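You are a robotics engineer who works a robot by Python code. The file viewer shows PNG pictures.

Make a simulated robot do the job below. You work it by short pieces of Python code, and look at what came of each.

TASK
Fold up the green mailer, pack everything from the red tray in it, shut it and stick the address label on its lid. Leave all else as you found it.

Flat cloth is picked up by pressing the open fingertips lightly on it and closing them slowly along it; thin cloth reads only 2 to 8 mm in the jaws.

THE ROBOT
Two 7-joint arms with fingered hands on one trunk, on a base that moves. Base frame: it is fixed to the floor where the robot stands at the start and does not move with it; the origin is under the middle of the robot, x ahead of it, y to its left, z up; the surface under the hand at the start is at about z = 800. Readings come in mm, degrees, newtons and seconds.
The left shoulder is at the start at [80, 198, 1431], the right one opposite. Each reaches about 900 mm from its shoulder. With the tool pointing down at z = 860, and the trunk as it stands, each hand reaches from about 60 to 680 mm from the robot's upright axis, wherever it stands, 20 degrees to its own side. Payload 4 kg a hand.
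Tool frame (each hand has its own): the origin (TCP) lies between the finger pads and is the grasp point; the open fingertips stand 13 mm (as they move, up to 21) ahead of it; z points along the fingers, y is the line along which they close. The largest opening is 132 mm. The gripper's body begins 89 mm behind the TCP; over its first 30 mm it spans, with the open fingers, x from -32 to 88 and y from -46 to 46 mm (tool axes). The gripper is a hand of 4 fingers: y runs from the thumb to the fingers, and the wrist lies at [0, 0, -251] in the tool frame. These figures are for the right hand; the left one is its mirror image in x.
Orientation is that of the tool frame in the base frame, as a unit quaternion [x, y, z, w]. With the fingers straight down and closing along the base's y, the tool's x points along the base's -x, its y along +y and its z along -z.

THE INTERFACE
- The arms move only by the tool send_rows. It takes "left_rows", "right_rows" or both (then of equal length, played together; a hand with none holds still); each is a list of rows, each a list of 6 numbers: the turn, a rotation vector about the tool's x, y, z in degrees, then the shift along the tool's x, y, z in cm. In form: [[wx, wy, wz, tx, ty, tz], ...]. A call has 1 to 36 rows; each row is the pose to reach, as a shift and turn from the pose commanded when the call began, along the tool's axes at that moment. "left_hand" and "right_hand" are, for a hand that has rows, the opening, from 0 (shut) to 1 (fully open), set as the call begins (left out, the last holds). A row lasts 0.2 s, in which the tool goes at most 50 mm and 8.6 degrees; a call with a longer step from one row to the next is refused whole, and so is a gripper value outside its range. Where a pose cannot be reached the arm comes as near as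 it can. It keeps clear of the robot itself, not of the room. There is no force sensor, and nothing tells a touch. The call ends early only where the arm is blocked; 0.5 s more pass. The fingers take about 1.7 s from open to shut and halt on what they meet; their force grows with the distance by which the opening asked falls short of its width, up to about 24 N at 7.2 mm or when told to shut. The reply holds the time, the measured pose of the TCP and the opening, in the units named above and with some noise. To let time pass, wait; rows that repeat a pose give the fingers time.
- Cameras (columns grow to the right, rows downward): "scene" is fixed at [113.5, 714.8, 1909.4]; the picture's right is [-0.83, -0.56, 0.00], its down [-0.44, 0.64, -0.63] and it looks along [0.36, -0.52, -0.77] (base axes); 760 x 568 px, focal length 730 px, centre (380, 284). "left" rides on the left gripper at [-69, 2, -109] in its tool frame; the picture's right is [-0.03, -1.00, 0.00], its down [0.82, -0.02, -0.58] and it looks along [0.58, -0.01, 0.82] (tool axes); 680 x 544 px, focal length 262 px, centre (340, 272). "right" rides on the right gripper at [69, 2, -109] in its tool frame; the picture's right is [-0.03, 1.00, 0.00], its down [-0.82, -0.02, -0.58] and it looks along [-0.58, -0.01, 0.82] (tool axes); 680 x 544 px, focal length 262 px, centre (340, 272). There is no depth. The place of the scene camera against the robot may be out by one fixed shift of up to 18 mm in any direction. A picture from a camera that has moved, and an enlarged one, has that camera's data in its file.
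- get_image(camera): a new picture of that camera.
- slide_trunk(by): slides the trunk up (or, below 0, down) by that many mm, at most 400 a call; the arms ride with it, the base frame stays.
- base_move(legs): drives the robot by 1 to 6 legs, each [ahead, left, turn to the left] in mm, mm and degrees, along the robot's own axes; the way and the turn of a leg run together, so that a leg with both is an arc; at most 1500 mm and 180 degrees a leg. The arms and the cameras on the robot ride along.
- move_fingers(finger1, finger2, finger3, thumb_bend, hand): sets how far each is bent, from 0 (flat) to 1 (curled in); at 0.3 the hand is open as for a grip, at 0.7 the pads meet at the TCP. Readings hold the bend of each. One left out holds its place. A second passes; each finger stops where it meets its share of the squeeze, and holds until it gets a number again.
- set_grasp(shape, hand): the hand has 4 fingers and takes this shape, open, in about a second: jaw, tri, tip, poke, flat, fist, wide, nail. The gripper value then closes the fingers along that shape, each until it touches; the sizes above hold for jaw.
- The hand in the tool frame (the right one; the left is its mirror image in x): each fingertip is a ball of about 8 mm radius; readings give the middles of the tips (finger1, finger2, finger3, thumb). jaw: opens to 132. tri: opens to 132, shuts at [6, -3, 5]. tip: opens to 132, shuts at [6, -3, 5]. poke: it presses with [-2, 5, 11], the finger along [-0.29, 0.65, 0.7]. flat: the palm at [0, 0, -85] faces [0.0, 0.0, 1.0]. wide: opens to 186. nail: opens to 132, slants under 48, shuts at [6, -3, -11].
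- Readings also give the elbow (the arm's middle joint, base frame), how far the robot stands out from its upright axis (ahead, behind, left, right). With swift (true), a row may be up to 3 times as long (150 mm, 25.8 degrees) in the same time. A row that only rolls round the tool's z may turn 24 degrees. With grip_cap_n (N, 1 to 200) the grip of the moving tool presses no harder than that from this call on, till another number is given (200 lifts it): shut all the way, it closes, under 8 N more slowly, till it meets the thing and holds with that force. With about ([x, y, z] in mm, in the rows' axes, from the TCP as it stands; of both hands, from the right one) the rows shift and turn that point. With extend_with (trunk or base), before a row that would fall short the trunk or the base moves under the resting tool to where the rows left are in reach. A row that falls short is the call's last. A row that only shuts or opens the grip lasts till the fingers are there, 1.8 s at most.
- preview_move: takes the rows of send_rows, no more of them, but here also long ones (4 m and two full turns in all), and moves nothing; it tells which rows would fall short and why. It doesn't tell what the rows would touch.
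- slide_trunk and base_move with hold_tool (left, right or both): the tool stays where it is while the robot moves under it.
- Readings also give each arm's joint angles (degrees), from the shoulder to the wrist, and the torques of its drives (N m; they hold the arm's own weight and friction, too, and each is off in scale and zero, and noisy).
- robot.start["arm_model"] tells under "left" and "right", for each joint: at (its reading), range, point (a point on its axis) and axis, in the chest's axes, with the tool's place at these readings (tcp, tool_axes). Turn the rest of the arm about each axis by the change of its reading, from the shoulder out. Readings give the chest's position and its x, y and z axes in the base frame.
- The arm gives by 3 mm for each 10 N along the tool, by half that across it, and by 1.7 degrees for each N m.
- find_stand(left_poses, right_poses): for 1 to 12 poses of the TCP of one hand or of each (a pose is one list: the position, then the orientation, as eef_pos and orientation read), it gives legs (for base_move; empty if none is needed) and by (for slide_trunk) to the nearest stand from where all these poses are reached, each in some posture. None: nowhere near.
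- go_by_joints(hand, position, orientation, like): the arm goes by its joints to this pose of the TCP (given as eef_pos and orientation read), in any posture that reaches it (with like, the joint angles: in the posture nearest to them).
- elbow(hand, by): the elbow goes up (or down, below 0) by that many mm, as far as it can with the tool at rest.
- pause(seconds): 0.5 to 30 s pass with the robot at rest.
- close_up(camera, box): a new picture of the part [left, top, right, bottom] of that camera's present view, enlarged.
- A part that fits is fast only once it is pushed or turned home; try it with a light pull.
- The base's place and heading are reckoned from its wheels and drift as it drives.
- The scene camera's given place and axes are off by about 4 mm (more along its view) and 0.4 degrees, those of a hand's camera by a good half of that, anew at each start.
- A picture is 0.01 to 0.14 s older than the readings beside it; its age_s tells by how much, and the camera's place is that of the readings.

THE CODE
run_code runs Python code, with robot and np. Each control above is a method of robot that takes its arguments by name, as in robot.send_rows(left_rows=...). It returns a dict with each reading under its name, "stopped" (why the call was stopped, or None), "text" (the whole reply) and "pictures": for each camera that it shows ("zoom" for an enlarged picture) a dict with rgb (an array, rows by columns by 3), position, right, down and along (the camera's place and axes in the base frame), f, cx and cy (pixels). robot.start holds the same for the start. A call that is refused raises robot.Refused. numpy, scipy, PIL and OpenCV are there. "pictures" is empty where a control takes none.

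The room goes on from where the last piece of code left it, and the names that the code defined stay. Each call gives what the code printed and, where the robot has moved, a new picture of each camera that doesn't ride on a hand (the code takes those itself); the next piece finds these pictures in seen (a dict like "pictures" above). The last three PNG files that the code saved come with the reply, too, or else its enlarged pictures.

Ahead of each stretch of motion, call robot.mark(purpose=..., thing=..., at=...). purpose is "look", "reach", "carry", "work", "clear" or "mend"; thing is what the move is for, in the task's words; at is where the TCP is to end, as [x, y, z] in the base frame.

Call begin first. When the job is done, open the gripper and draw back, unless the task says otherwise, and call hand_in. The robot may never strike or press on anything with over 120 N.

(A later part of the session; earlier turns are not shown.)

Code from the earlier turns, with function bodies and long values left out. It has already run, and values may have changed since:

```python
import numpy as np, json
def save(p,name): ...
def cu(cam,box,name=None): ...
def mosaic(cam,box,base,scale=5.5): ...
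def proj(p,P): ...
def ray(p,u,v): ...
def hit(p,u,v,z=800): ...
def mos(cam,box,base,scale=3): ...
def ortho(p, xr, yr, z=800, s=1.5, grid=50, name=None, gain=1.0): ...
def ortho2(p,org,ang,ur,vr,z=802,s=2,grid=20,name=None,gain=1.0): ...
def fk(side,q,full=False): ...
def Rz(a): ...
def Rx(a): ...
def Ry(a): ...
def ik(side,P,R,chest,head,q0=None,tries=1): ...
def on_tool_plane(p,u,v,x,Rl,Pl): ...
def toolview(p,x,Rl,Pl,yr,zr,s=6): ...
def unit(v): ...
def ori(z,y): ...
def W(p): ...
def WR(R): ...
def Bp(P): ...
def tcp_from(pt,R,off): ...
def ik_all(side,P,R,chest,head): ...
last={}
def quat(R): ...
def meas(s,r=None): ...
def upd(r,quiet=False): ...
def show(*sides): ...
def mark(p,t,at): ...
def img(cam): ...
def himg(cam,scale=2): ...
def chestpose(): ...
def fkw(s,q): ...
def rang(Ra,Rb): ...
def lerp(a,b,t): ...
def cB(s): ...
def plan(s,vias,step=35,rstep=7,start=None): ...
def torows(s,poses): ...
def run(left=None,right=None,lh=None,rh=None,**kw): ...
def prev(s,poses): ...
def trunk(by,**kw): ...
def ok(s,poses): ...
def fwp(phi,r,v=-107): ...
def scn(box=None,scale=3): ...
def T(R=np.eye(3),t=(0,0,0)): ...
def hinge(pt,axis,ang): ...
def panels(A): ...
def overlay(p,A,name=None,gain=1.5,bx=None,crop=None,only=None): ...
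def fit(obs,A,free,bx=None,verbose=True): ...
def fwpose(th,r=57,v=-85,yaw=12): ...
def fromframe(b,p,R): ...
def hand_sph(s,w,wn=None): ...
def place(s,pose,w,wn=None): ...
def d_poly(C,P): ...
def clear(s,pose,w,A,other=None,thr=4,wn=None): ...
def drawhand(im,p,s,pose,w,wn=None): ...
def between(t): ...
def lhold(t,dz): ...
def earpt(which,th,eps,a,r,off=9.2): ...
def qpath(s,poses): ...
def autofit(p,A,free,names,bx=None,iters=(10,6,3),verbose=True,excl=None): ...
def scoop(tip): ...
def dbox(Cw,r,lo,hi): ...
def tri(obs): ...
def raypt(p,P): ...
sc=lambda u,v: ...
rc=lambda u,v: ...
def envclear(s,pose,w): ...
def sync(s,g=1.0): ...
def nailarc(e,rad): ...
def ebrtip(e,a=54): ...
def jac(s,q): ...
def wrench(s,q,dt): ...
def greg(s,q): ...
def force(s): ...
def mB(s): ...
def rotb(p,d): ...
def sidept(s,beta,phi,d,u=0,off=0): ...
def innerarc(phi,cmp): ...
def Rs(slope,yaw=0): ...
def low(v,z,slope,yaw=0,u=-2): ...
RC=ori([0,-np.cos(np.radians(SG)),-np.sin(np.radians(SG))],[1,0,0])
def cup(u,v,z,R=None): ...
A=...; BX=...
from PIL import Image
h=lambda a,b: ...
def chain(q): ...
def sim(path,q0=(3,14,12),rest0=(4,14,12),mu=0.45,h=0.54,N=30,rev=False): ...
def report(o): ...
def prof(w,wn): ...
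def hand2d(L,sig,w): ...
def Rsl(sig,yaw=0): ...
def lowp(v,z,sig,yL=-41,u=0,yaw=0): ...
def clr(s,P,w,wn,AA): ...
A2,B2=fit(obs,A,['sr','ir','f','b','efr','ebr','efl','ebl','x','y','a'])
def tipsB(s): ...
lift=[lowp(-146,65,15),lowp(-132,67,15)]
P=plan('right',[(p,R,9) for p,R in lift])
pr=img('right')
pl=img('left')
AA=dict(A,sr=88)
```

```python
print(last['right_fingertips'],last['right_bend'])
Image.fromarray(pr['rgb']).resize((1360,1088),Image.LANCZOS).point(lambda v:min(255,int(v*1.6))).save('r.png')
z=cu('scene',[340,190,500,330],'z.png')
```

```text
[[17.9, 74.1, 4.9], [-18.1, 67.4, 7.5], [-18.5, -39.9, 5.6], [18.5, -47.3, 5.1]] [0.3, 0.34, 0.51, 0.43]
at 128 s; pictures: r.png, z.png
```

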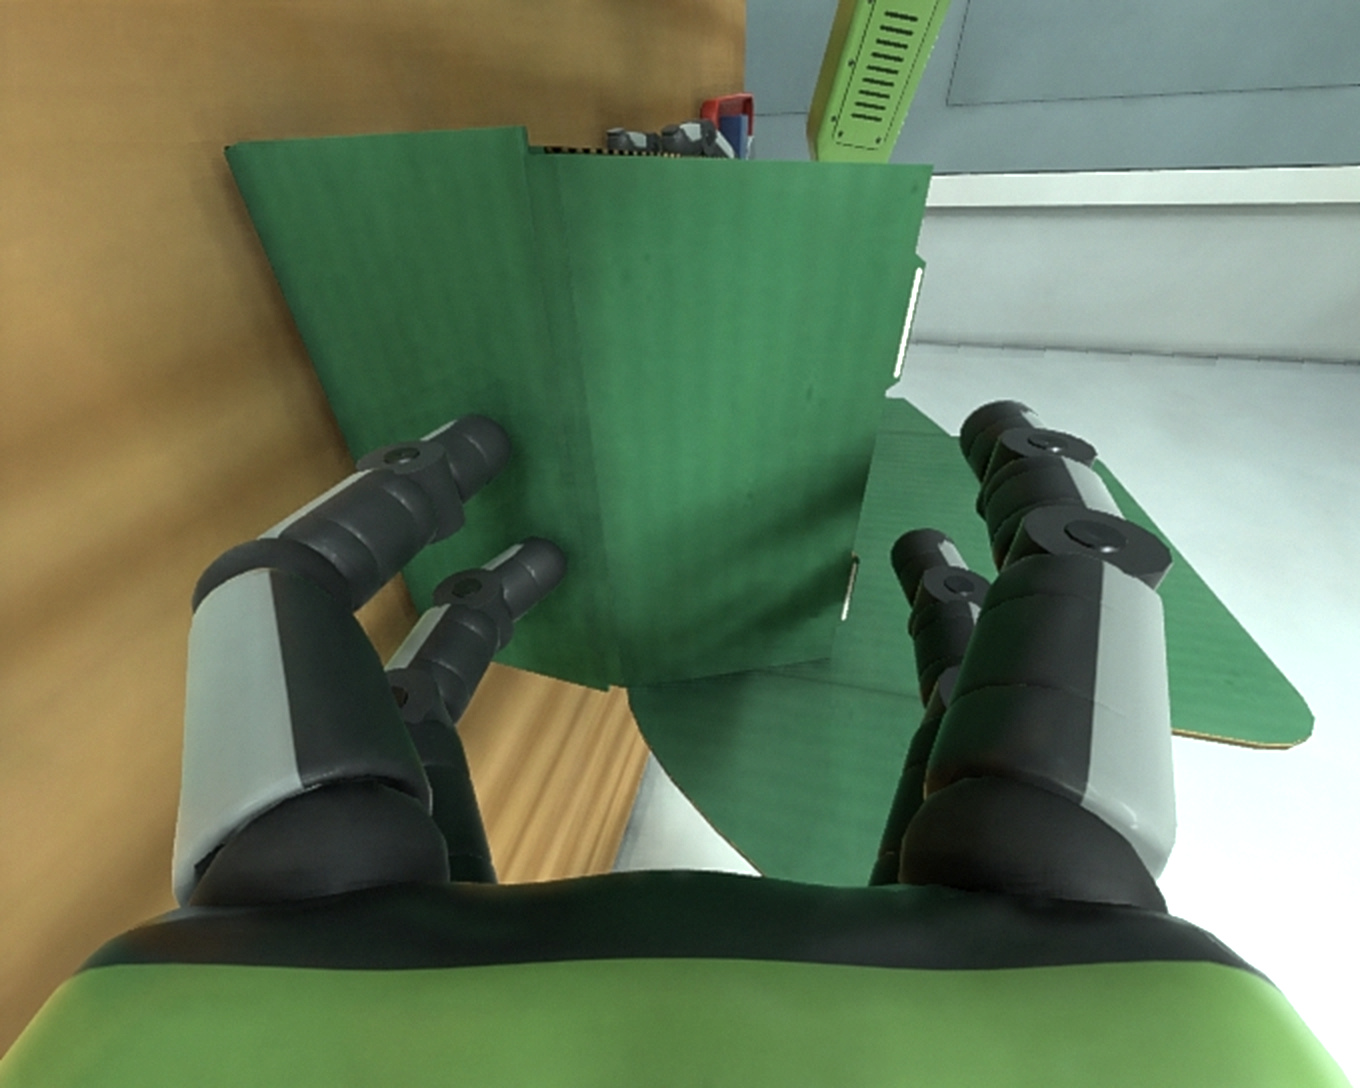

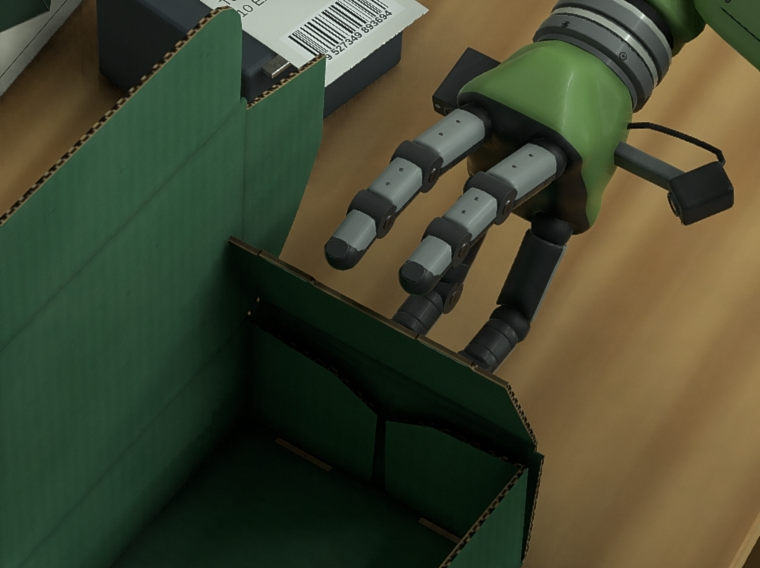

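```python
obs=[(pr,'sr',3,h(526,127)),(pr,'sr',0,h(229,149)),(pr,'ir',11,h(933,165)),(pr,'ir',2,h(831,660)),(pr,'sr',2,h(608,690)),(pr,'ir',9,h(924,264)),(pr,'ir',8,h(899,382)),(pr,'ir',0,h(560,153)),
     (pl,'slotl-1',0,h(759,555)),(pl,'slotl-1',1,h(870,565)),(pl,'floor',0,h(870,203)),(pl,'floor',1,h(586,187))]
A2,B2=fit(obs,dict(A,sr=88),['sr','tr','ir','x','y','a'])
```

```text
{'sr': 90.0, 'tr': 31.7, 'ir': -14.9, 'x': 527.7, 'y': 79.0, 'a': -2.0} res [-1.5  0.5 -2.5  0.5  0.1  0.2 -0.1  0.  -0.5 -1.6  0.2  0.7  0.1 -0.8
 -0.9  0.4 -0.4  0.4 -0.7  0.9 -0.2  2.   0.7  0.8]
at 128 s; pictures: none, as the robot has not moved
```

```python
BX.update(B2); A.update(sr=90,tr=10,ir=7)
mark('work','right inner wall of the green mailer',W(lowp(-131,58,90)[0]))
r=robot.move_fingers(finger1=0.58,finger2=0.58,hand='right'); upd(r,quiet=True)
print(last['right_fingertips'],last['right_bend']); print(tipsB('right'))
pr=img('right'); overlay(pr,A,'o.png',gain=1.5)
```

```text
[[18.2, 45.3, 9.2], [-18.2, 43.9, 10.8], [-17.7, -43.0, 6.6], [17.7, -49.1, 5.3]] [0.47, 0.47, 0.49, 0.46]
[[ -19.3 -107.1  151.8]
 [  17.1 -106.   150.2]
 [  17.  -133.1   67.5]
 [ -18.4 -135.9   61.8]]
at 130 s; pictures: scene, o.png
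```

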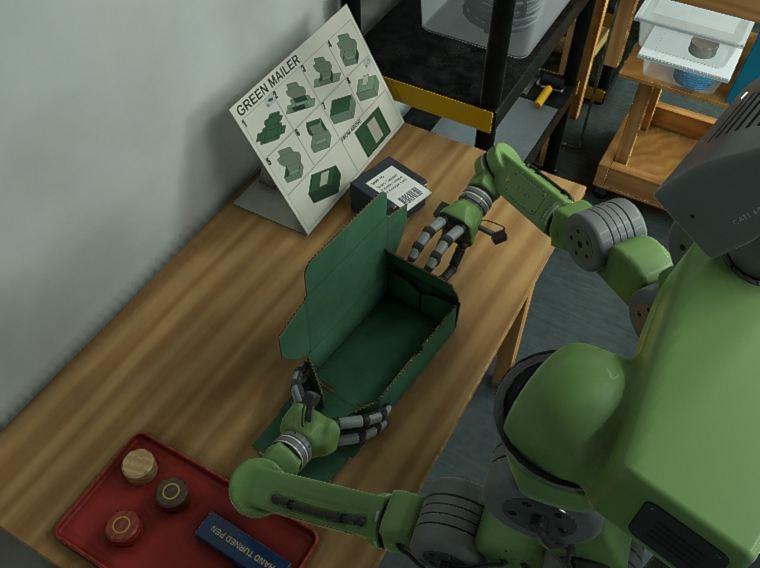

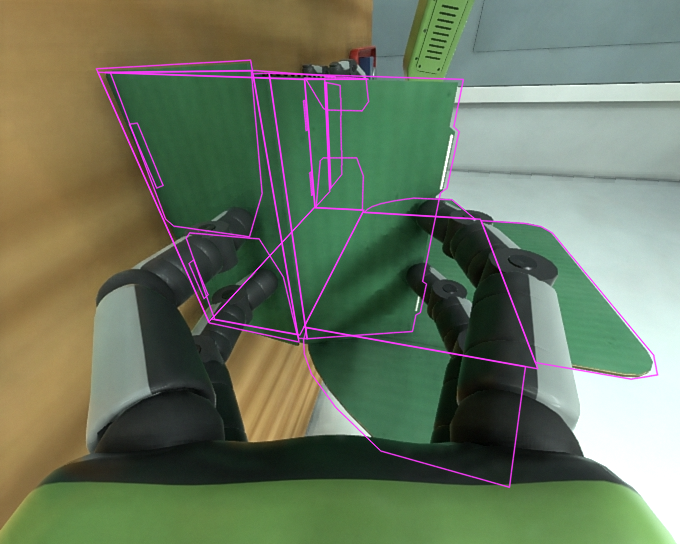

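```python
p,R=cB('right'); L0=p+R@np.array([0,-44,5.]); print(L0)
sig=[(16,64),(19,63.5),(24,63),(30,62),(36,61),(42,60),(48,60),(54,59),(60,59),(65,58),(70,58),(74,58)]
P=[lowp(-131.5,z,s,yL=-44) for s,z in sig]
print(ok('right',P),qpath('right',P)[-1])
run(right=P)
print(last['right_fingertips'],last['right_bend']); print(tipsB('right')); print(tipsB('left'))
pr=img('right'); pl=img('left')
AA=dict(A,tr=56,ir=48)
overlay(pr,AA,'o.png',gain=1.5); overlay(pl,AA,'o2.png',gain=1.6)
```

```text
[  -0.23226244 -132.80440811   64.10222252]
every row is in reach (0, [-3, -15, 83, 39, 69, -138, -36])
right joints allow a turn about the tool's z of: [210.0, -160.0]
right B [ -0.4 -90.   74.9] w 67.3  err(box) [-0.4  0.6 -0. ] rot [-0.4  0.   0. ] q [-3, -16, 86, 37, 68, -137, -37]
[[18.2, 34.8, 7.8], [-18.1, 34.8, 8.7], [-18.3, -42.9, 4.2], [17.7, -49.1, 5.3]] [0.53, 0.53, 0.5, 0.47]
[[ -18.6  -54.4   76.8]
 [  17.7  -54.1   75.9]
 [  17.9 -130.1   59.3]
 [ -18.1 -135.8   56.6]]
[[ 77.3 124.9  43. ]
 [ 70.7 132.1   7.4]
 [-81.9 116.1   6.2]
 [-82.6 106.2  40.3]]
at 133 s; pictures: scene, o.png, o2.png
```

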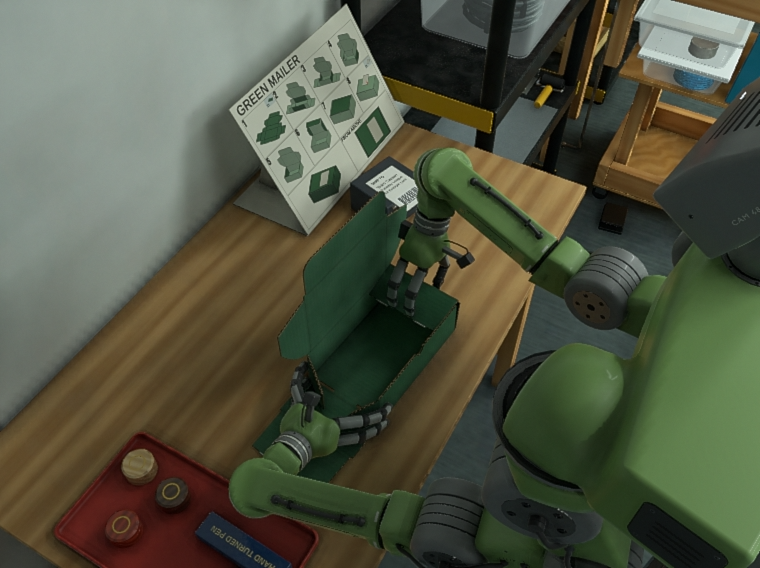

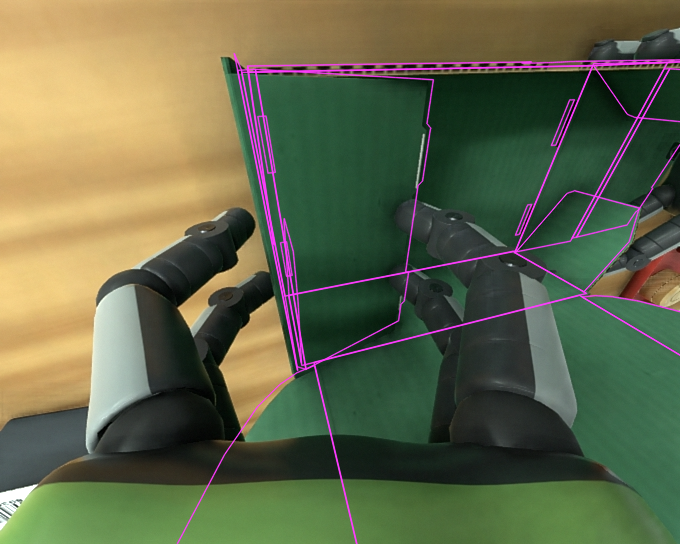

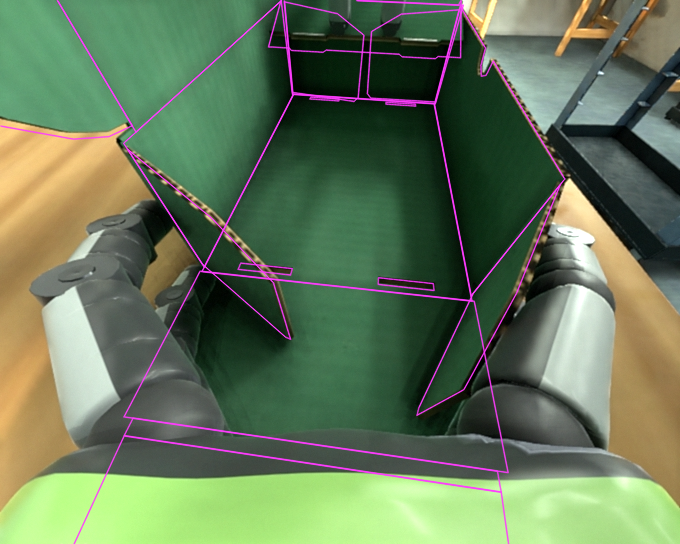

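```python
pr2=img('right')
a=Image.fromarray(pr['rgb']).crop((180,40,520,400)).resize((680,720),Image.LANCZOS)
b=Image.fromarray(pr2['rgb']).crop((180,40,520,400)).resize((680,720),Image.LANCZOS)
im=Image.new('RGB',(1360,720)); im.paste(a,(0,0)); im.paste(b,(680,0)); im.point(lambda v:min(255,int(v*1.8))).save('r.png')
z=cu('left',[240,0,480,130]); 
Image.fromarray(z['rgb']).point(lambda v:min(255,int(v*2.2))).save('z.png')
```

```text
at 133 s; pictures: r.png, z.png
```

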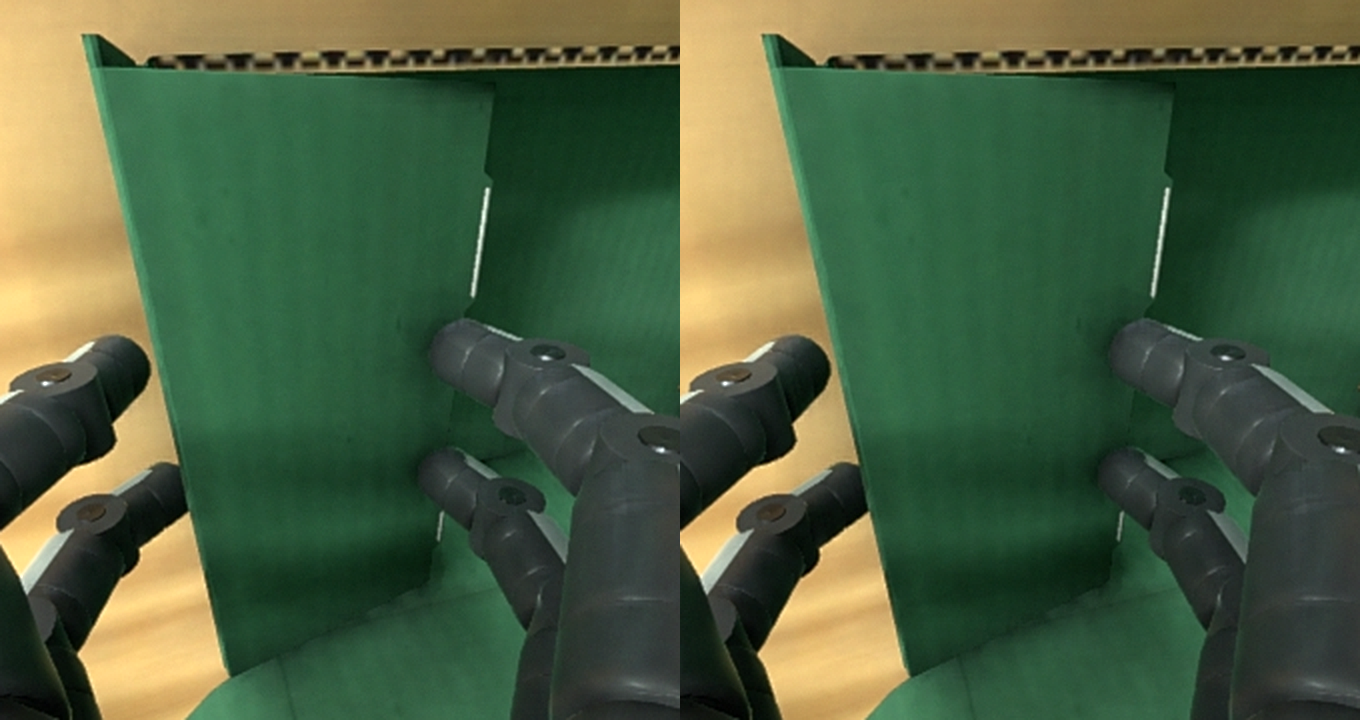

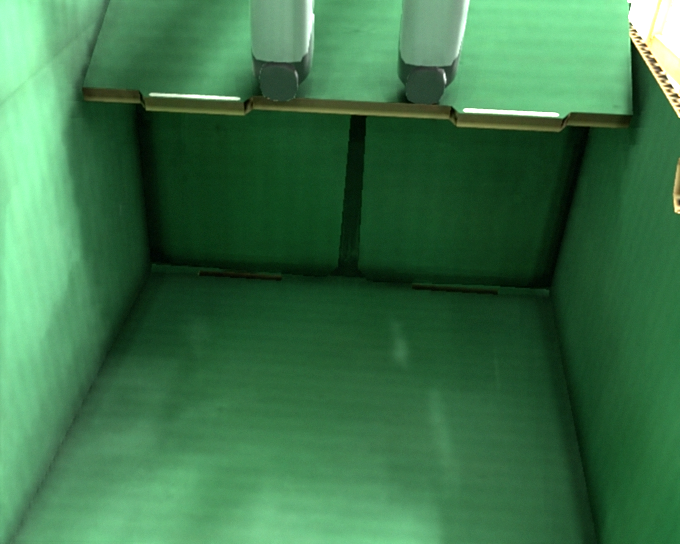

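```python
P=[lowp(-131.5,58,74+i*0.6,yL=y) for i,y in enumerate([-42,-39,-36,-34,-32,-31])]
run(right=P,rh=44/132)
print(last['right_fingertips'],last['right_bend']); print(tipsB('right')); print(tipsB('left'))
pr=img('right'); pl=img('left')
AA=dict(A,tr=60,ir=52)
overlay(pr,AA,'o.png',gain=1.5)
z=cu('left',[240,0,480,130]); Image.fromarray(z['rgb']).point(lambda v:min(255,int(v*2.2))).save('z.png')
```

```text
right joints allow a turn about the tool's z of: [210.0, -160.0]
right B [  -0.9 -103.2   69.3] w 44.4  err(box) [-0.9 -0.8 -0.5] rot [-0.5  0.2 -0.2] q [-3, -16, 84, 40, 66, -138, -36]
[[18.1, 30.1, 5.3], [-17.9, 30.6, 4.6], [-18.5, -29.8, 5.5], [17.5, -30.3, 4.9]] [0.56, 0.56, 0.57, 0.57]
[[ -18.9  -72.6   70.7]
 [  17.1  -72.4   71.4]
 [  17.5 -131.2   57.4]
 [ -18.5 -131.7   58. ]]
[[ 77.7 126.2  45.3]
 [ 69.8 133.    9.7]
 [-83.2 117.    7.7]
 [-84.  107.1  41.8]]
at 135 s; pictures: scene, o.png, z.png
```

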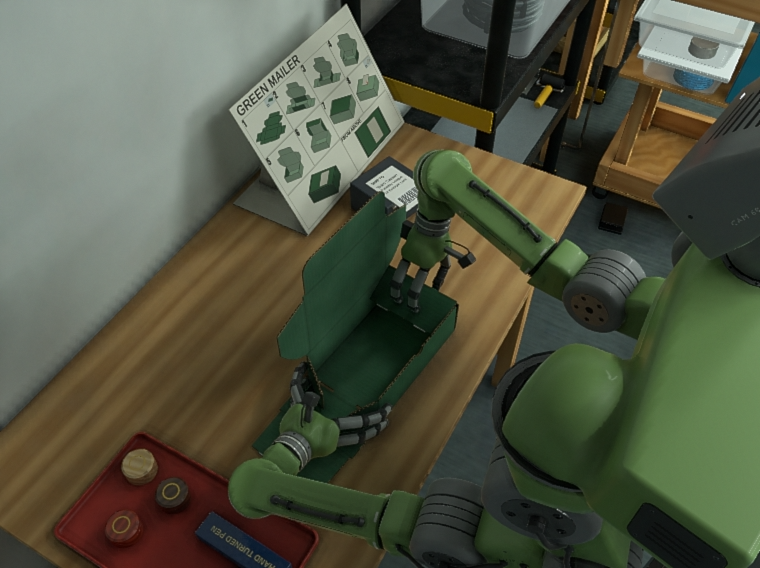

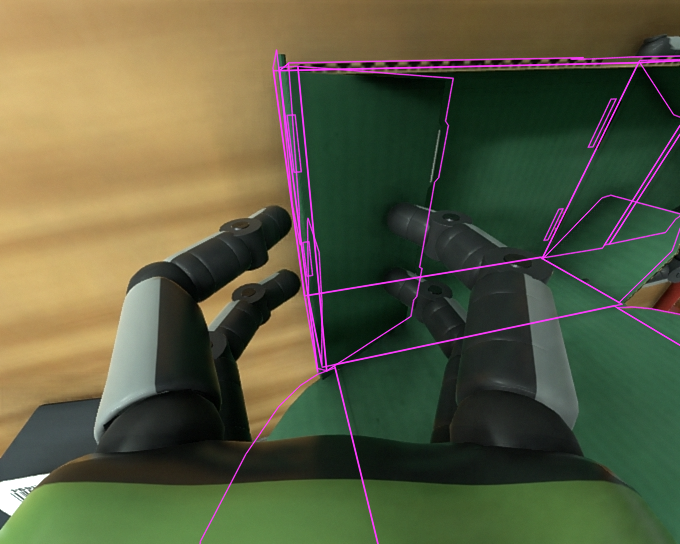

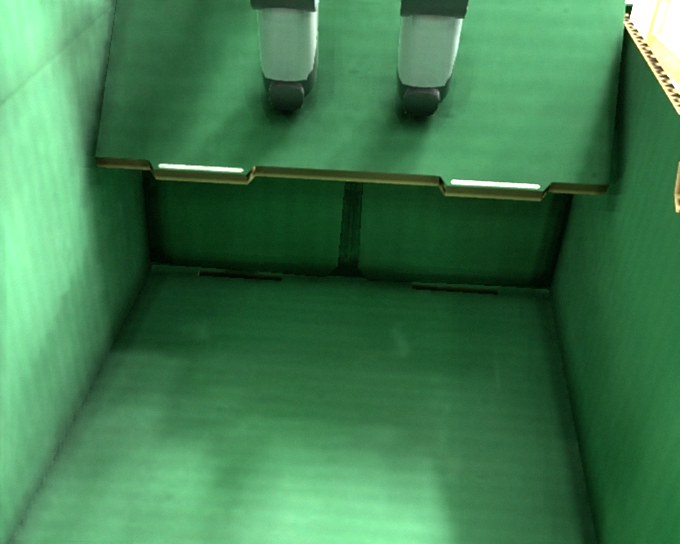

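```python
P=[lowp(-131.2,z,s,yL=-30.3) for s,z in [(80,55),(84,52),(87,48),(90,44),(90,41)]]
run(right=P)
P=[lowp(-131.2,z,90,yL=y) for z,y in [(39,-27),(37,-23),(35,-20),(34,-19)]]
run(right=P,rh=22/132)
print(last['right_fingertips'],last['right_bend']); print(tipsB('right')); print(tipsB('left'))
pr=img('right'); pl=img('left')
AA=dict(A,tr=84,ir=78)
overlay(pr,AA,'o.png',gain=1.5)
z=cu('left',[260,0,460,130]); Image.fromarray(z['rgb']).point(lambda v:min(255,int(v*2.2))).save('z.png')
```

```text
right joints allow a turn about the tool's z of: [210.0, -160.0]
right B [  -0.7 -102.7   46.3] w 44.1  err(box) [-0.7 -1.8  0.3] rot [-0.1 -0.1 -0.1] q [-11, -15, 79, 43, 51, -136, -35]
right joints allow a turn about the tool's z of: [210.0, -160.0]
right B [  -0.2 -109.5   40.2] w 30.2  err(box) [-0.2  2.7  1.2] rot [ 0.  -0.2 -0.2] q [-10, -15, 78, 44, 50, -134, -37]
[[18.3, 22.3, 4.1], [-18.1, 22.9, 4.4], [-18.1, -17.2, 3.4], [18.6, -17.6, 3.5]] [0.61, 0.61, 0.65, 0.62]
[[ -18.4  -87.1   36. ]
 [  18.   -86.6   35.9]
 [  17.9 -126.7   36.9]
 [ -18.8 -127.    36.6]]
[[ 78.7 124.8  44.9]
 [ 70.9 131.5   9.2]
 [-82.1 114.7   7. ]
 [-82.8 104.9  41.1]]
at 139 s; pictures: scene, o.png, z.png
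```

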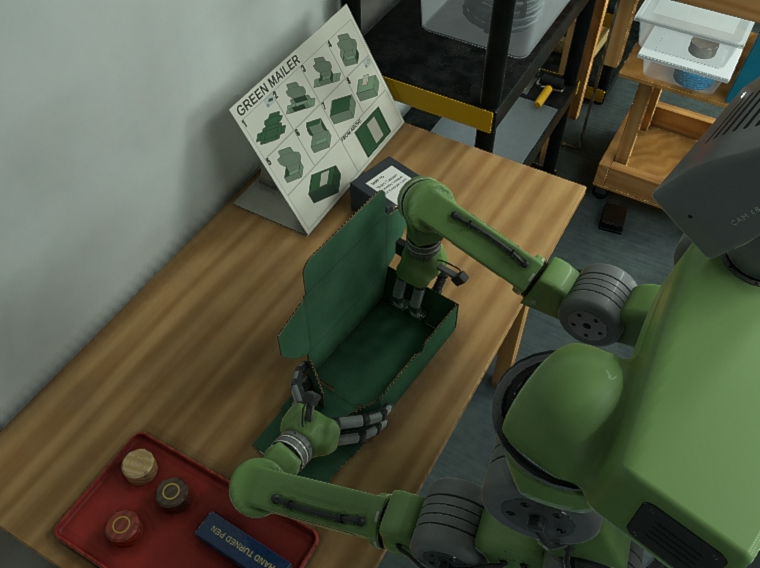

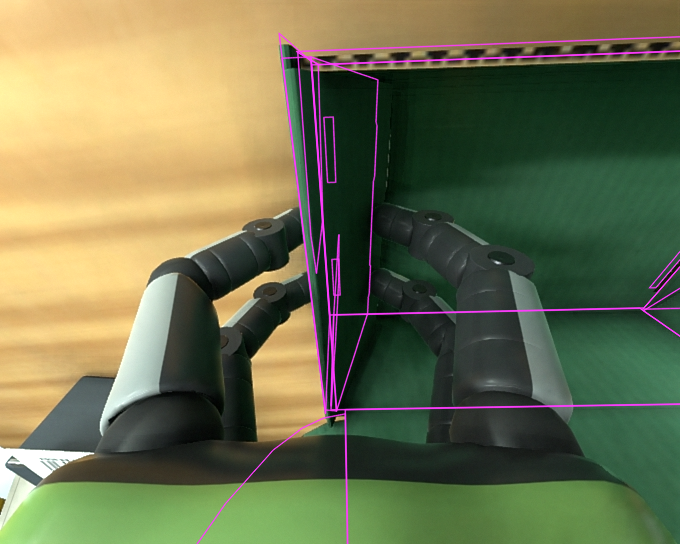

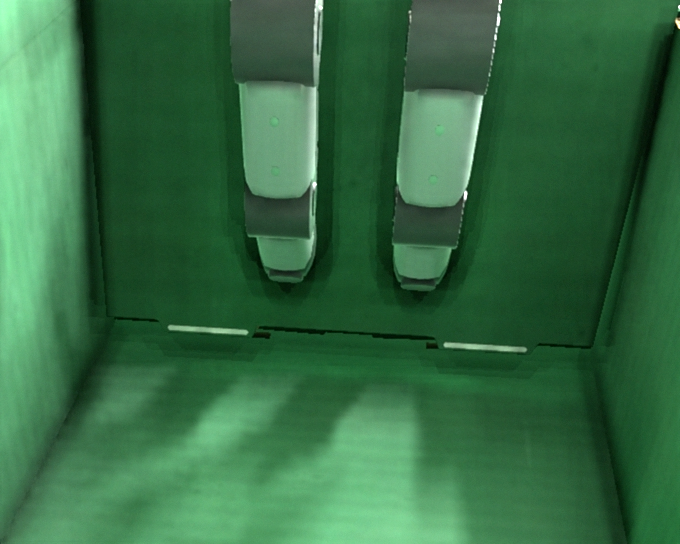

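```python
zl=z
zr=cu('right',[255,25,425,161]); Image.fromarray(zr['rgb']).point(lambda v:min(255,int(v*2.8))).save('z.png')
zr2=cu('right',[270,100,450,244]); Image.fromarray(zr2['rgb']).point(lambda v:min(255,int(v*3.5))).save('z2.png')
zs=cu('scene',[370,255,480,345]); Image.fromarray(zs['rgb']).point(lambda v:min(255,int(v*2.2))).save('z3.png')
```

```text
at 139 s; pictures: z.png, z2.png, z3.png
```

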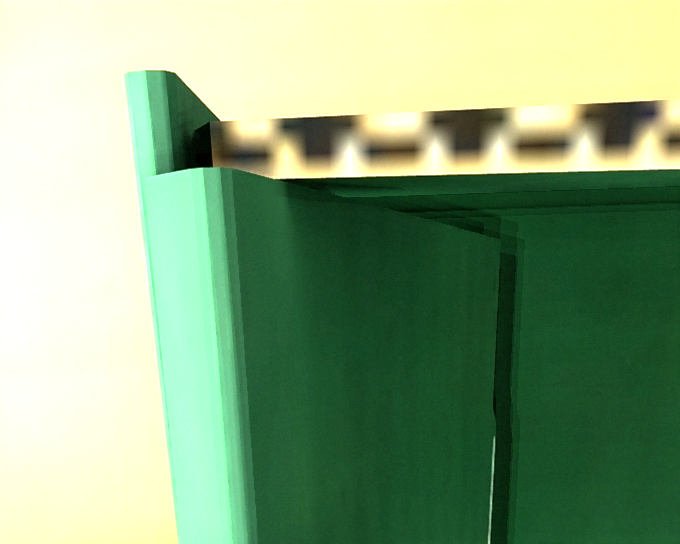

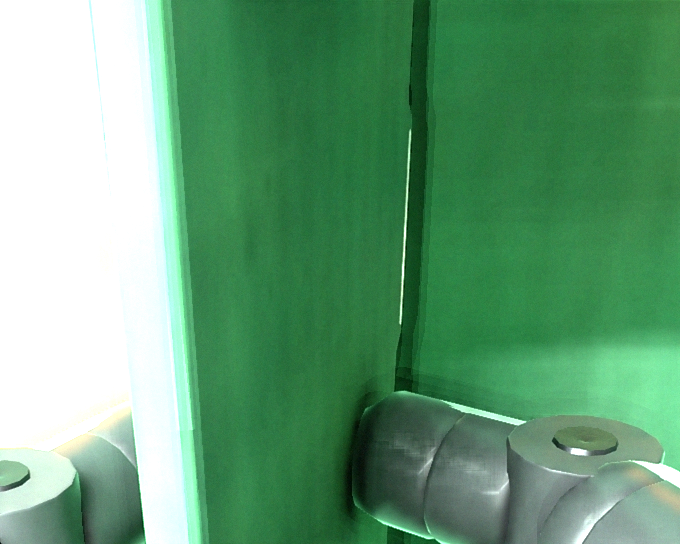

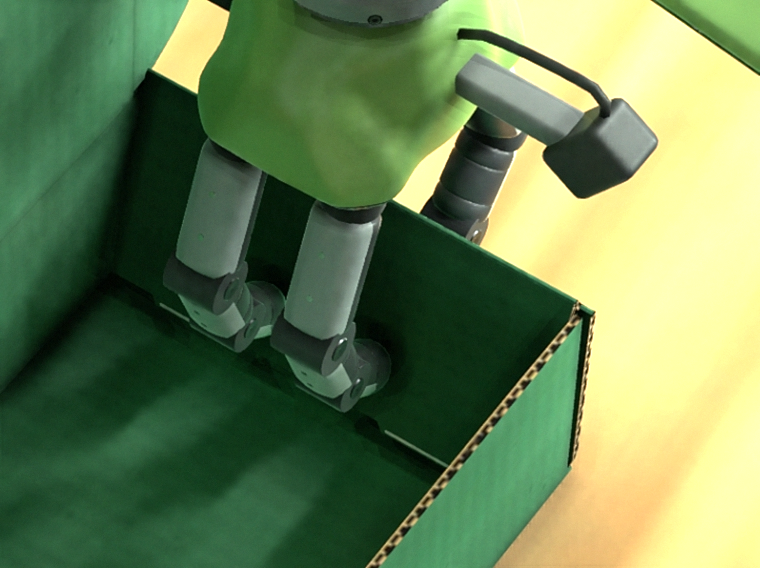

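```python
r=robot.pause(seconds=0.5); upd(r,quiet=True)
print(last['right_width'],last['right_fingertips'],last['right_bend']); print(mB('right')[0],cB('right')[0]); print(tipsB('right')); print(tipsB('left'))
force('right');force('left')
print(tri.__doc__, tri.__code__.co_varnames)
try:
    print(Bp(tri([(zl,444,345),(zr2,410,131)])), Bp(tri([(zl,527,350),(zr2,410,131)])), Bp(tri([(zl,444,345),(zr2,400,323)])))
except Exception as e: print(e)
```

```text
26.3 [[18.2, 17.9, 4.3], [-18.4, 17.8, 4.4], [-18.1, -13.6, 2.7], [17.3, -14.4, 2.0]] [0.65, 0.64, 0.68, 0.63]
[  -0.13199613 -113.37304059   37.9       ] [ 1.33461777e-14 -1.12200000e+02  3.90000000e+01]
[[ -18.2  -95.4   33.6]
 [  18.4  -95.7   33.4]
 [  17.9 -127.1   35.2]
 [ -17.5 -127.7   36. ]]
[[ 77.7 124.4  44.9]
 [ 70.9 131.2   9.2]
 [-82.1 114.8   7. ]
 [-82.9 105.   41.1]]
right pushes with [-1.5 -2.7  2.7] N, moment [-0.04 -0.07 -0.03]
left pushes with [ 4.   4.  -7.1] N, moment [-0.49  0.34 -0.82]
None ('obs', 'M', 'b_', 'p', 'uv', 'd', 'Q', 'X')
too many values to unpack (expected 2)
at 140 s; pictures: scene
```

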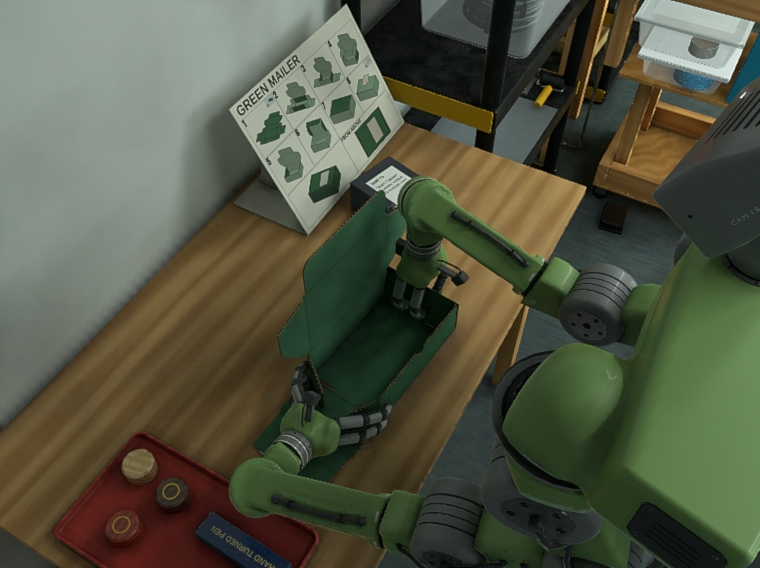

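```python
z=cu('left',[260,0,460,130]); Image.fromarray(z['rgb']).point(lambda v:min(255,int(v*2.2))).save('z0.png')
R90=Rsl(90)
P=[(np.array([0,v,38.]),R90) for v in (-114,-115.5,-116.5,-117,-117)]
run(right=P,rh=0.0)
print(last['right_width'],last['right_fingertips'],last['right_bend']); print(tipsB('right'))
z=cu('left',[260,0,460,130]); Image.fromarray(z['rgb']).point(lambda v:min(255,int(v*2.2))).save('z.png')
zr=cu('right',[255,25,455,225]); Image.fromarray(zr['rgb']).point(lambda v:min(255,int(v*2.8))).save('z2.png')
```

```text
right joints allow a turn about the tool's z of: [210.0, -150.0]
right B [  -0.  -117.1   36.5] w 24.5  err(box) [-0.  -0.1 -1.5] rot [-0.1 -0.  -0.3] q [-9, -15, 76, 45, 50, -135, -37]
24.5 [[17.9, 15.9, 3.5], [-18.0, 15.2, 2.8], [-17.5, -9.5, 0.9], [17.6, -10.9, 0.3]] [0.66, 0.66, 0.7, 0.64]
[[ -17.8 -101.1   33. ]
 [  18.1 -102.    33.7]
 [  17.4 -126.7   35.6]
 [ -17.7 -127.9   36.2]]
at 141 s; pictures: scene, z0.png, z.png, z2.png
```

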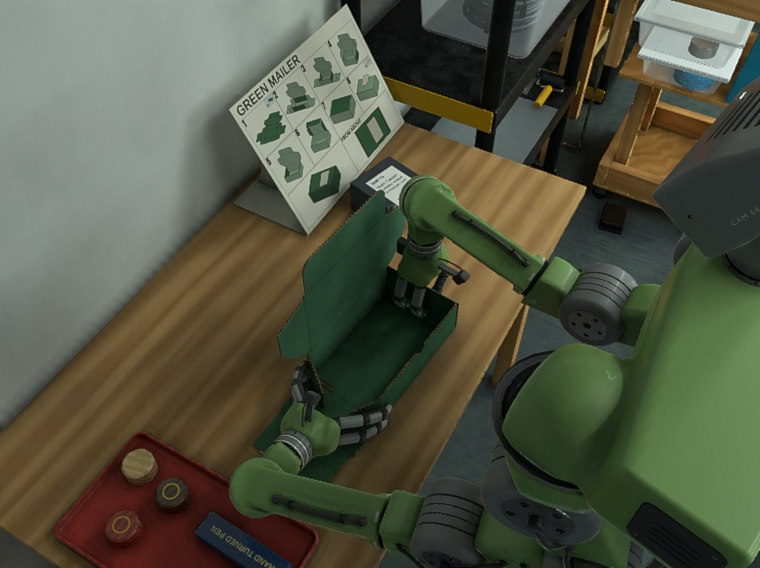

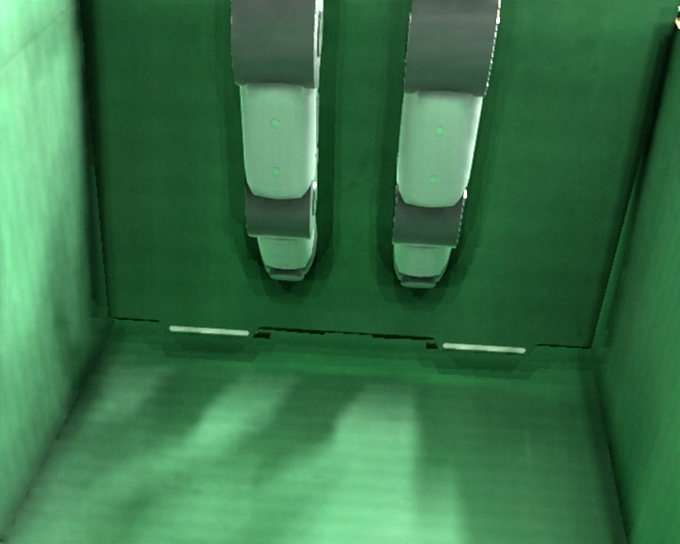

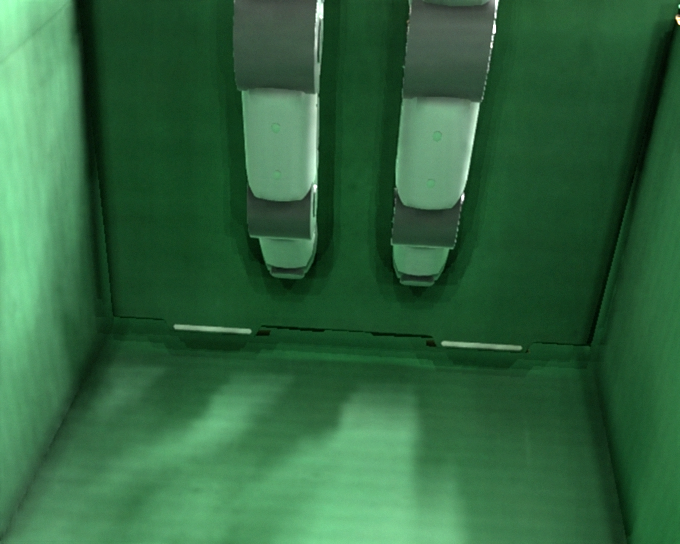

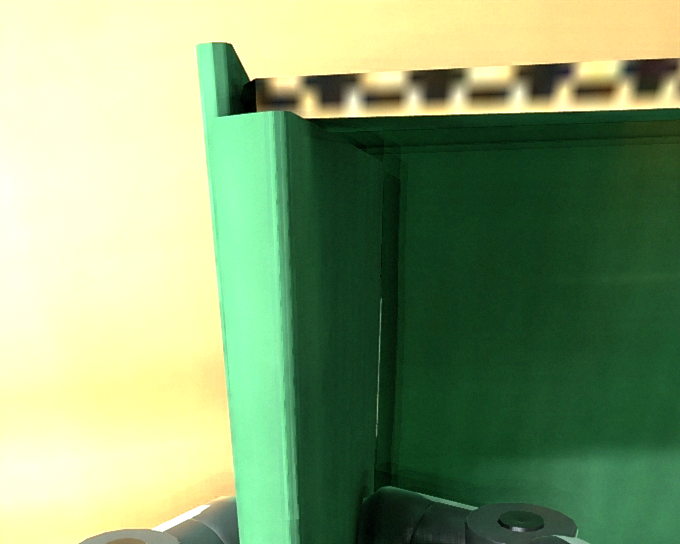

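```python
zl=z
def T2(o):
    X=tri(o)
    if isinstance(X,tuple): X=X[0]
    return np.round(Bp(X),1)
print('front tab, front end',T2([(zl,(522,348)),(zr,(381,298))]))
print('front tab, back end',T2([(zl,(441,344)),(zr,(377,437))]))
print('front corner',T2([(zl,(590,346)),(zr,(381,163))]))
obs=[(zl,'ir',11,(590,346)),(zl,'ir',2,(115,317)),(zr,'ir',11,(381,163)),(zr,'ir',0,(283,112)),(zr,'sr',3,(213,43)),(zr,'f',8,(258,98))]
A2,B2=fit(obs,dict(A,tr=84,ir=78),['sr','tr','ir','y'])
```

```text
front tab, front end [ -51.4 -100.8   10.7]
front tab, back end [ -27.6 -100.8   10.6]
front corner [ -70.6 -101.6   12. ]
{'sr': 90.8, 'tr': 26.2, 'ir': 141.2, 'y': 79.8} res [-1.4  1.3 -0.1  1.2 -0.1 -1.6 -1.5 -1.8  0.8 -1.5 -0.2 -1.7]
at 141 s; pictures: none, as the robot has not moved
```

```python
pL=cB('left'); pR=cB('right')
run(left=[pL]*4,right=[pR]*4,lh=158/186)
print(last['left_width'],last['left_fingertips']); print(tipsB('left'))
print(last['right_width'],last['right_fingertips']); print(tipsB('right'))
def look():
    global zl,zr,pl
    zl=cu('left',[260,0,460,130]); Image.fromarray(zl['rgb']).point(lambda v:min(255,int(v*2.2))).save('z.png')
    zr=cu('right',[255,25,455,225]); Image.fromarray(zr['rgb']).point(lambda v:min(255,int(v*2.8))).save('z2.png')
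    pl=img('left'); overlay(pl,A,'o2.png',gain=1.6)
A.update(tr=40,ir=128)
look()
```

```text
left joints allow a turn about the tool's z of: [210.0, -160.0]
right joints allow a turn about the tool's z of: [210.0, -150.0]
left B [ -3.1 120.   25.7] w 157.8  err(box) [ 0.4 -0.8  1.1] rot [ 0.1 -1.1  0.3] q [22, -27, 77, 26, 106, -115, 21]
right B [  -0.2 -117.    37. ] w 24.4  err(box) [-0.2  0.  -1. ] rot [-0.3 -0.  -0.4] q [-9, -15, 76, 45, 50, -135, -37]
157.8 [[-17.9, 83.0, -3.5], [17.7, 75.5, 2.6], [17.2, -80.8, -0.2], [-18.6, -81.8, -2.7]]
[[ 79.4 125.9  45.3]
 [ 71.9 131.6   9.6]
 [-83.8 117.5   8.1]
 [-84.3 107.4  42.6]]
24.4 [[17.8, 15.5, 3.3], [-18.0, 15.2, 2.8], [-18.2, -9.8, 0.0], [18.2, -11.2, 1.5]]
[[ -17.9 -101.4   33.6]
 [  17.9 -101.9   34.1]
 [  17.9 -126.9   37.1]
 [ -18.5 -128.    35.6]]
at 143 s; pictures: scene, z.png, z2.png, o2.png
```

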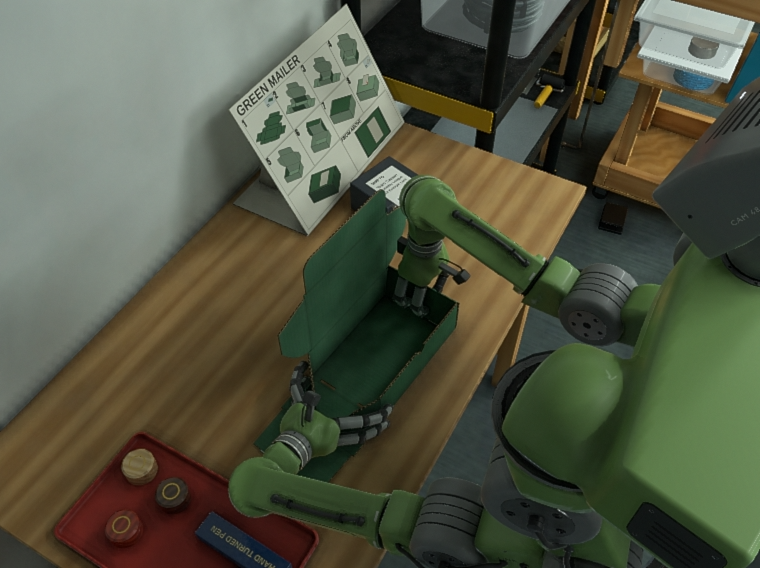

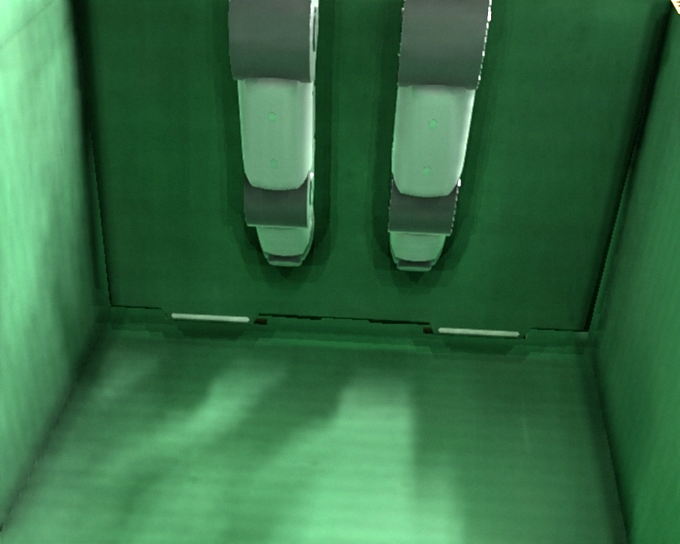

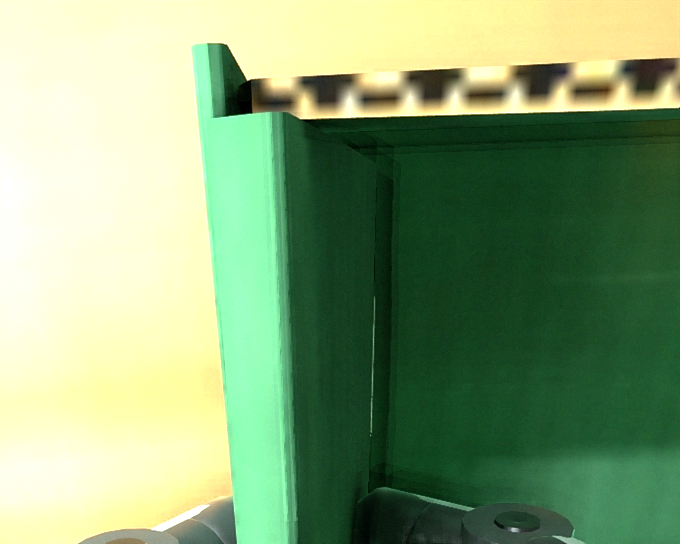

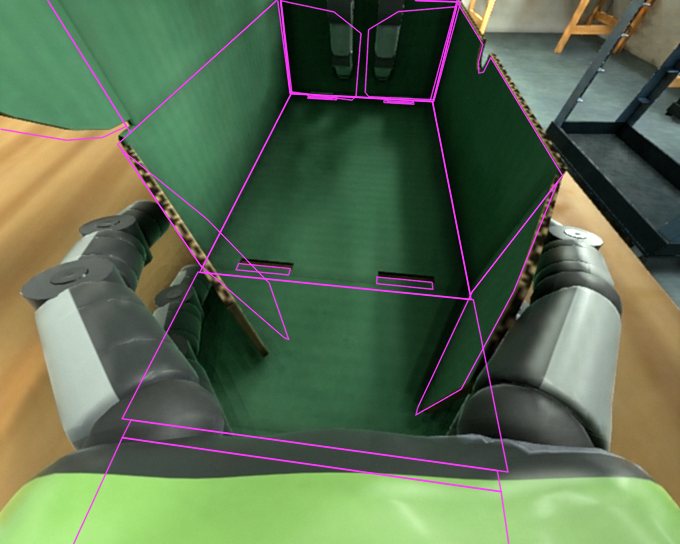

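```python
tg=cup(0,106,26)
mark('mend','front and back walls of the green mailer',W(tg[0]))
p0,R0=cB('left')
P=[(p0+np.array([1.5,0,0]),R0),(p0+np.array([2.5,0,0]),R0)]+plan('left',[(tg[0],tg[1],6)],rstep=2.5,start=(p0+np.array([2.5,0,0]),R0))
print(len(P),tg[0])
run(left=P,lh=1.0)
print(last['left_width'],last['left_fingertips']); print(tipsB('left'))
run(left=[tg]*3,lh=165/186)
print(last['left_width'],last['left_fingertips']); print(tipsB('left'))
print(last['right_width'])
look()
```

```text
7 [ 0.         99.94035851  4.63927096]
left joints allow a turn about the tool's z of: [210.0, -160.0]
left B [  3.3 103.1  16.9] w 186.0  err(box) [ 3.3  3.1 12.3] rot [ 0.7 -0.1  0.9] q [18, -18, 72, 22, 106, -116, 21]
186.0 [[-18.0, 103.8, -12.9], [18.3, 105.8, -14.8], [18.3, -106.7, -17.6], [-18.7, -101.3, -15.0]]
[[ 106.9  110.4   38.6]
 [ 108.8  125.1    5.3]
 [-103.7  124.3    5.7]
 [ -98.2  108.9   39.4]]
left joints allow a turn about the tool's z of: [210.0, -160.0]
left B [  3.  104.8  17. ] w 180.5  err(box) [ 3.   4.8 12.4] rot [ 1.  -0.1  0.8] q [18, -18, 72, 22, 106, -116, 21]
180.5 [[-18.0, 92.1, -5.4], [17.8, 102.9, -12.9], [18.3, -104.6, -14.5], [-18.1, -93.9, -8.0]]
[[  95.1  104.6   35.9]
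 [ 105.7  124.6    5.2]
 [-101.8  123.4    4.9]
 [ -90.9  104.5   36.6]]
24.3
at 146 s; pictures: scene, z.png, z2.png, o2.png
```

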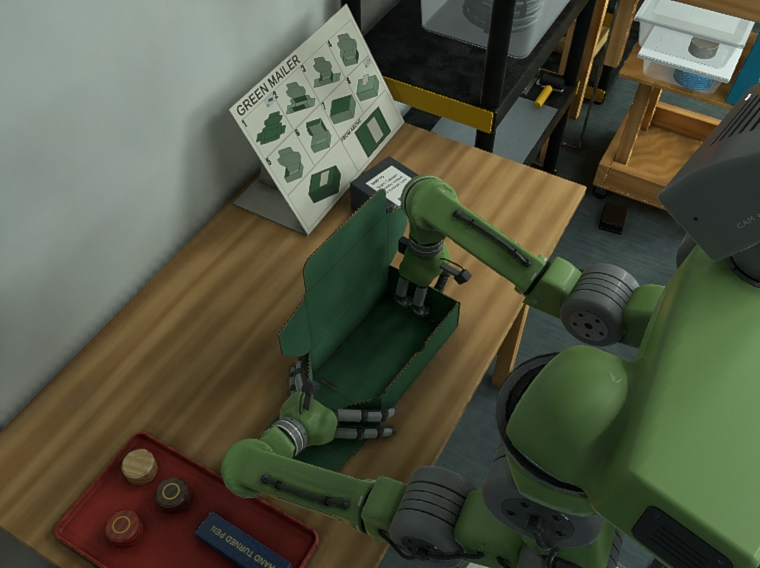

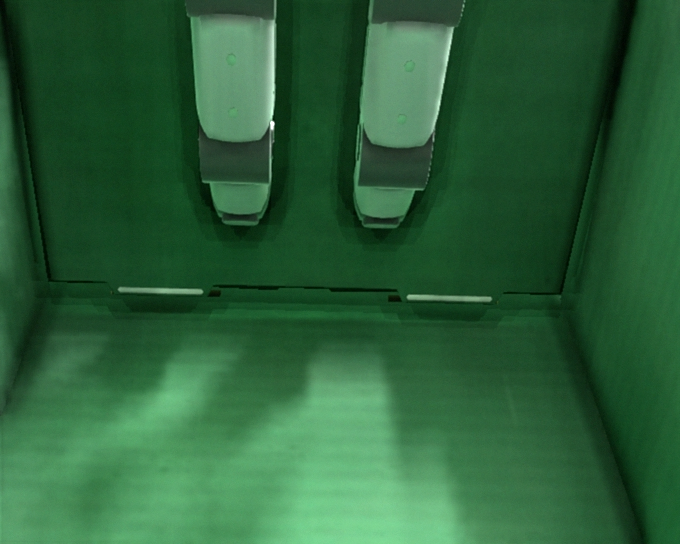

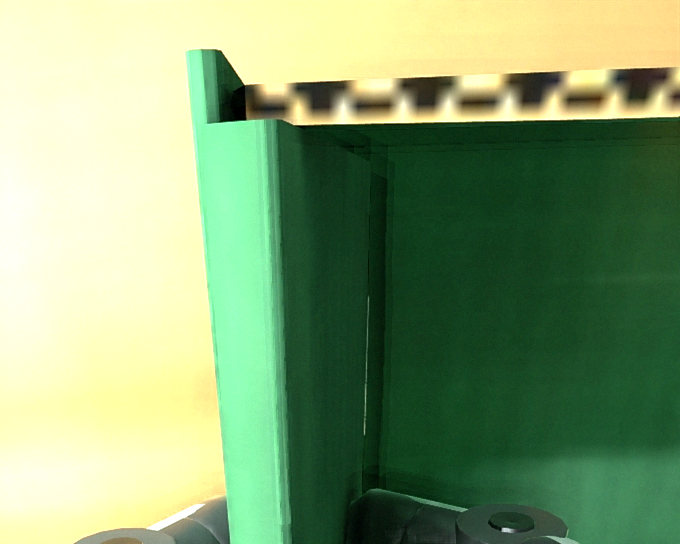

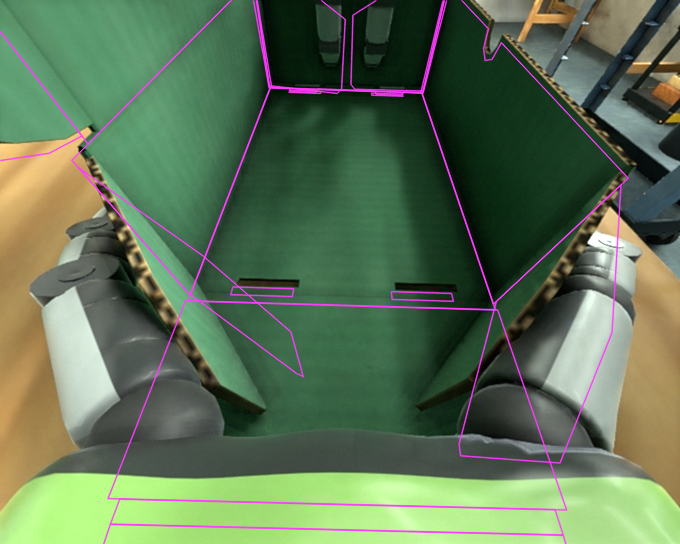

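```python
force('left')
P=[(np.array([0,103,16.]),RC),(np.array([0,105,24.]),RC),(np.array([0,106,26.]),RC),(np.array([0,106,26.]),RC),(np.array([0,106,26.]),RC)]
run(left=P)
print(last['left_width'],last['left_fingertips']); print(tipsB('left'))
print(last['right_width'])
look()
```

```text
left pushes with [  2.9  -5.3 -33.8] N, moment [-0.52 -0.66  0.04]
left joints allow a turn about the tool's z of: [210.0, -150.0]
left B [ -0.7 106.4  25. ] w 160.7  err(box) [-0.7  0.4 -1. ] rot [-0.  -0.4  0.5] q [19, -20, 74, 22, 108, -118, 22]
160.7 [[-17.9, 85.5, -3.0], [17.8, 83.6, -1.3], [17.2, -84.6, -1.4], [-18.2, -85.6, -2.8]]
[[ 84.7 103.8  43.4]
 [ 82.9 114.4   9.3]
 [-85.3 113.    8.8]
 [-86.4 102.2  42.5]]
24.4
at 147 s; pictures: scene, z.png, z2.png, o2.png
```

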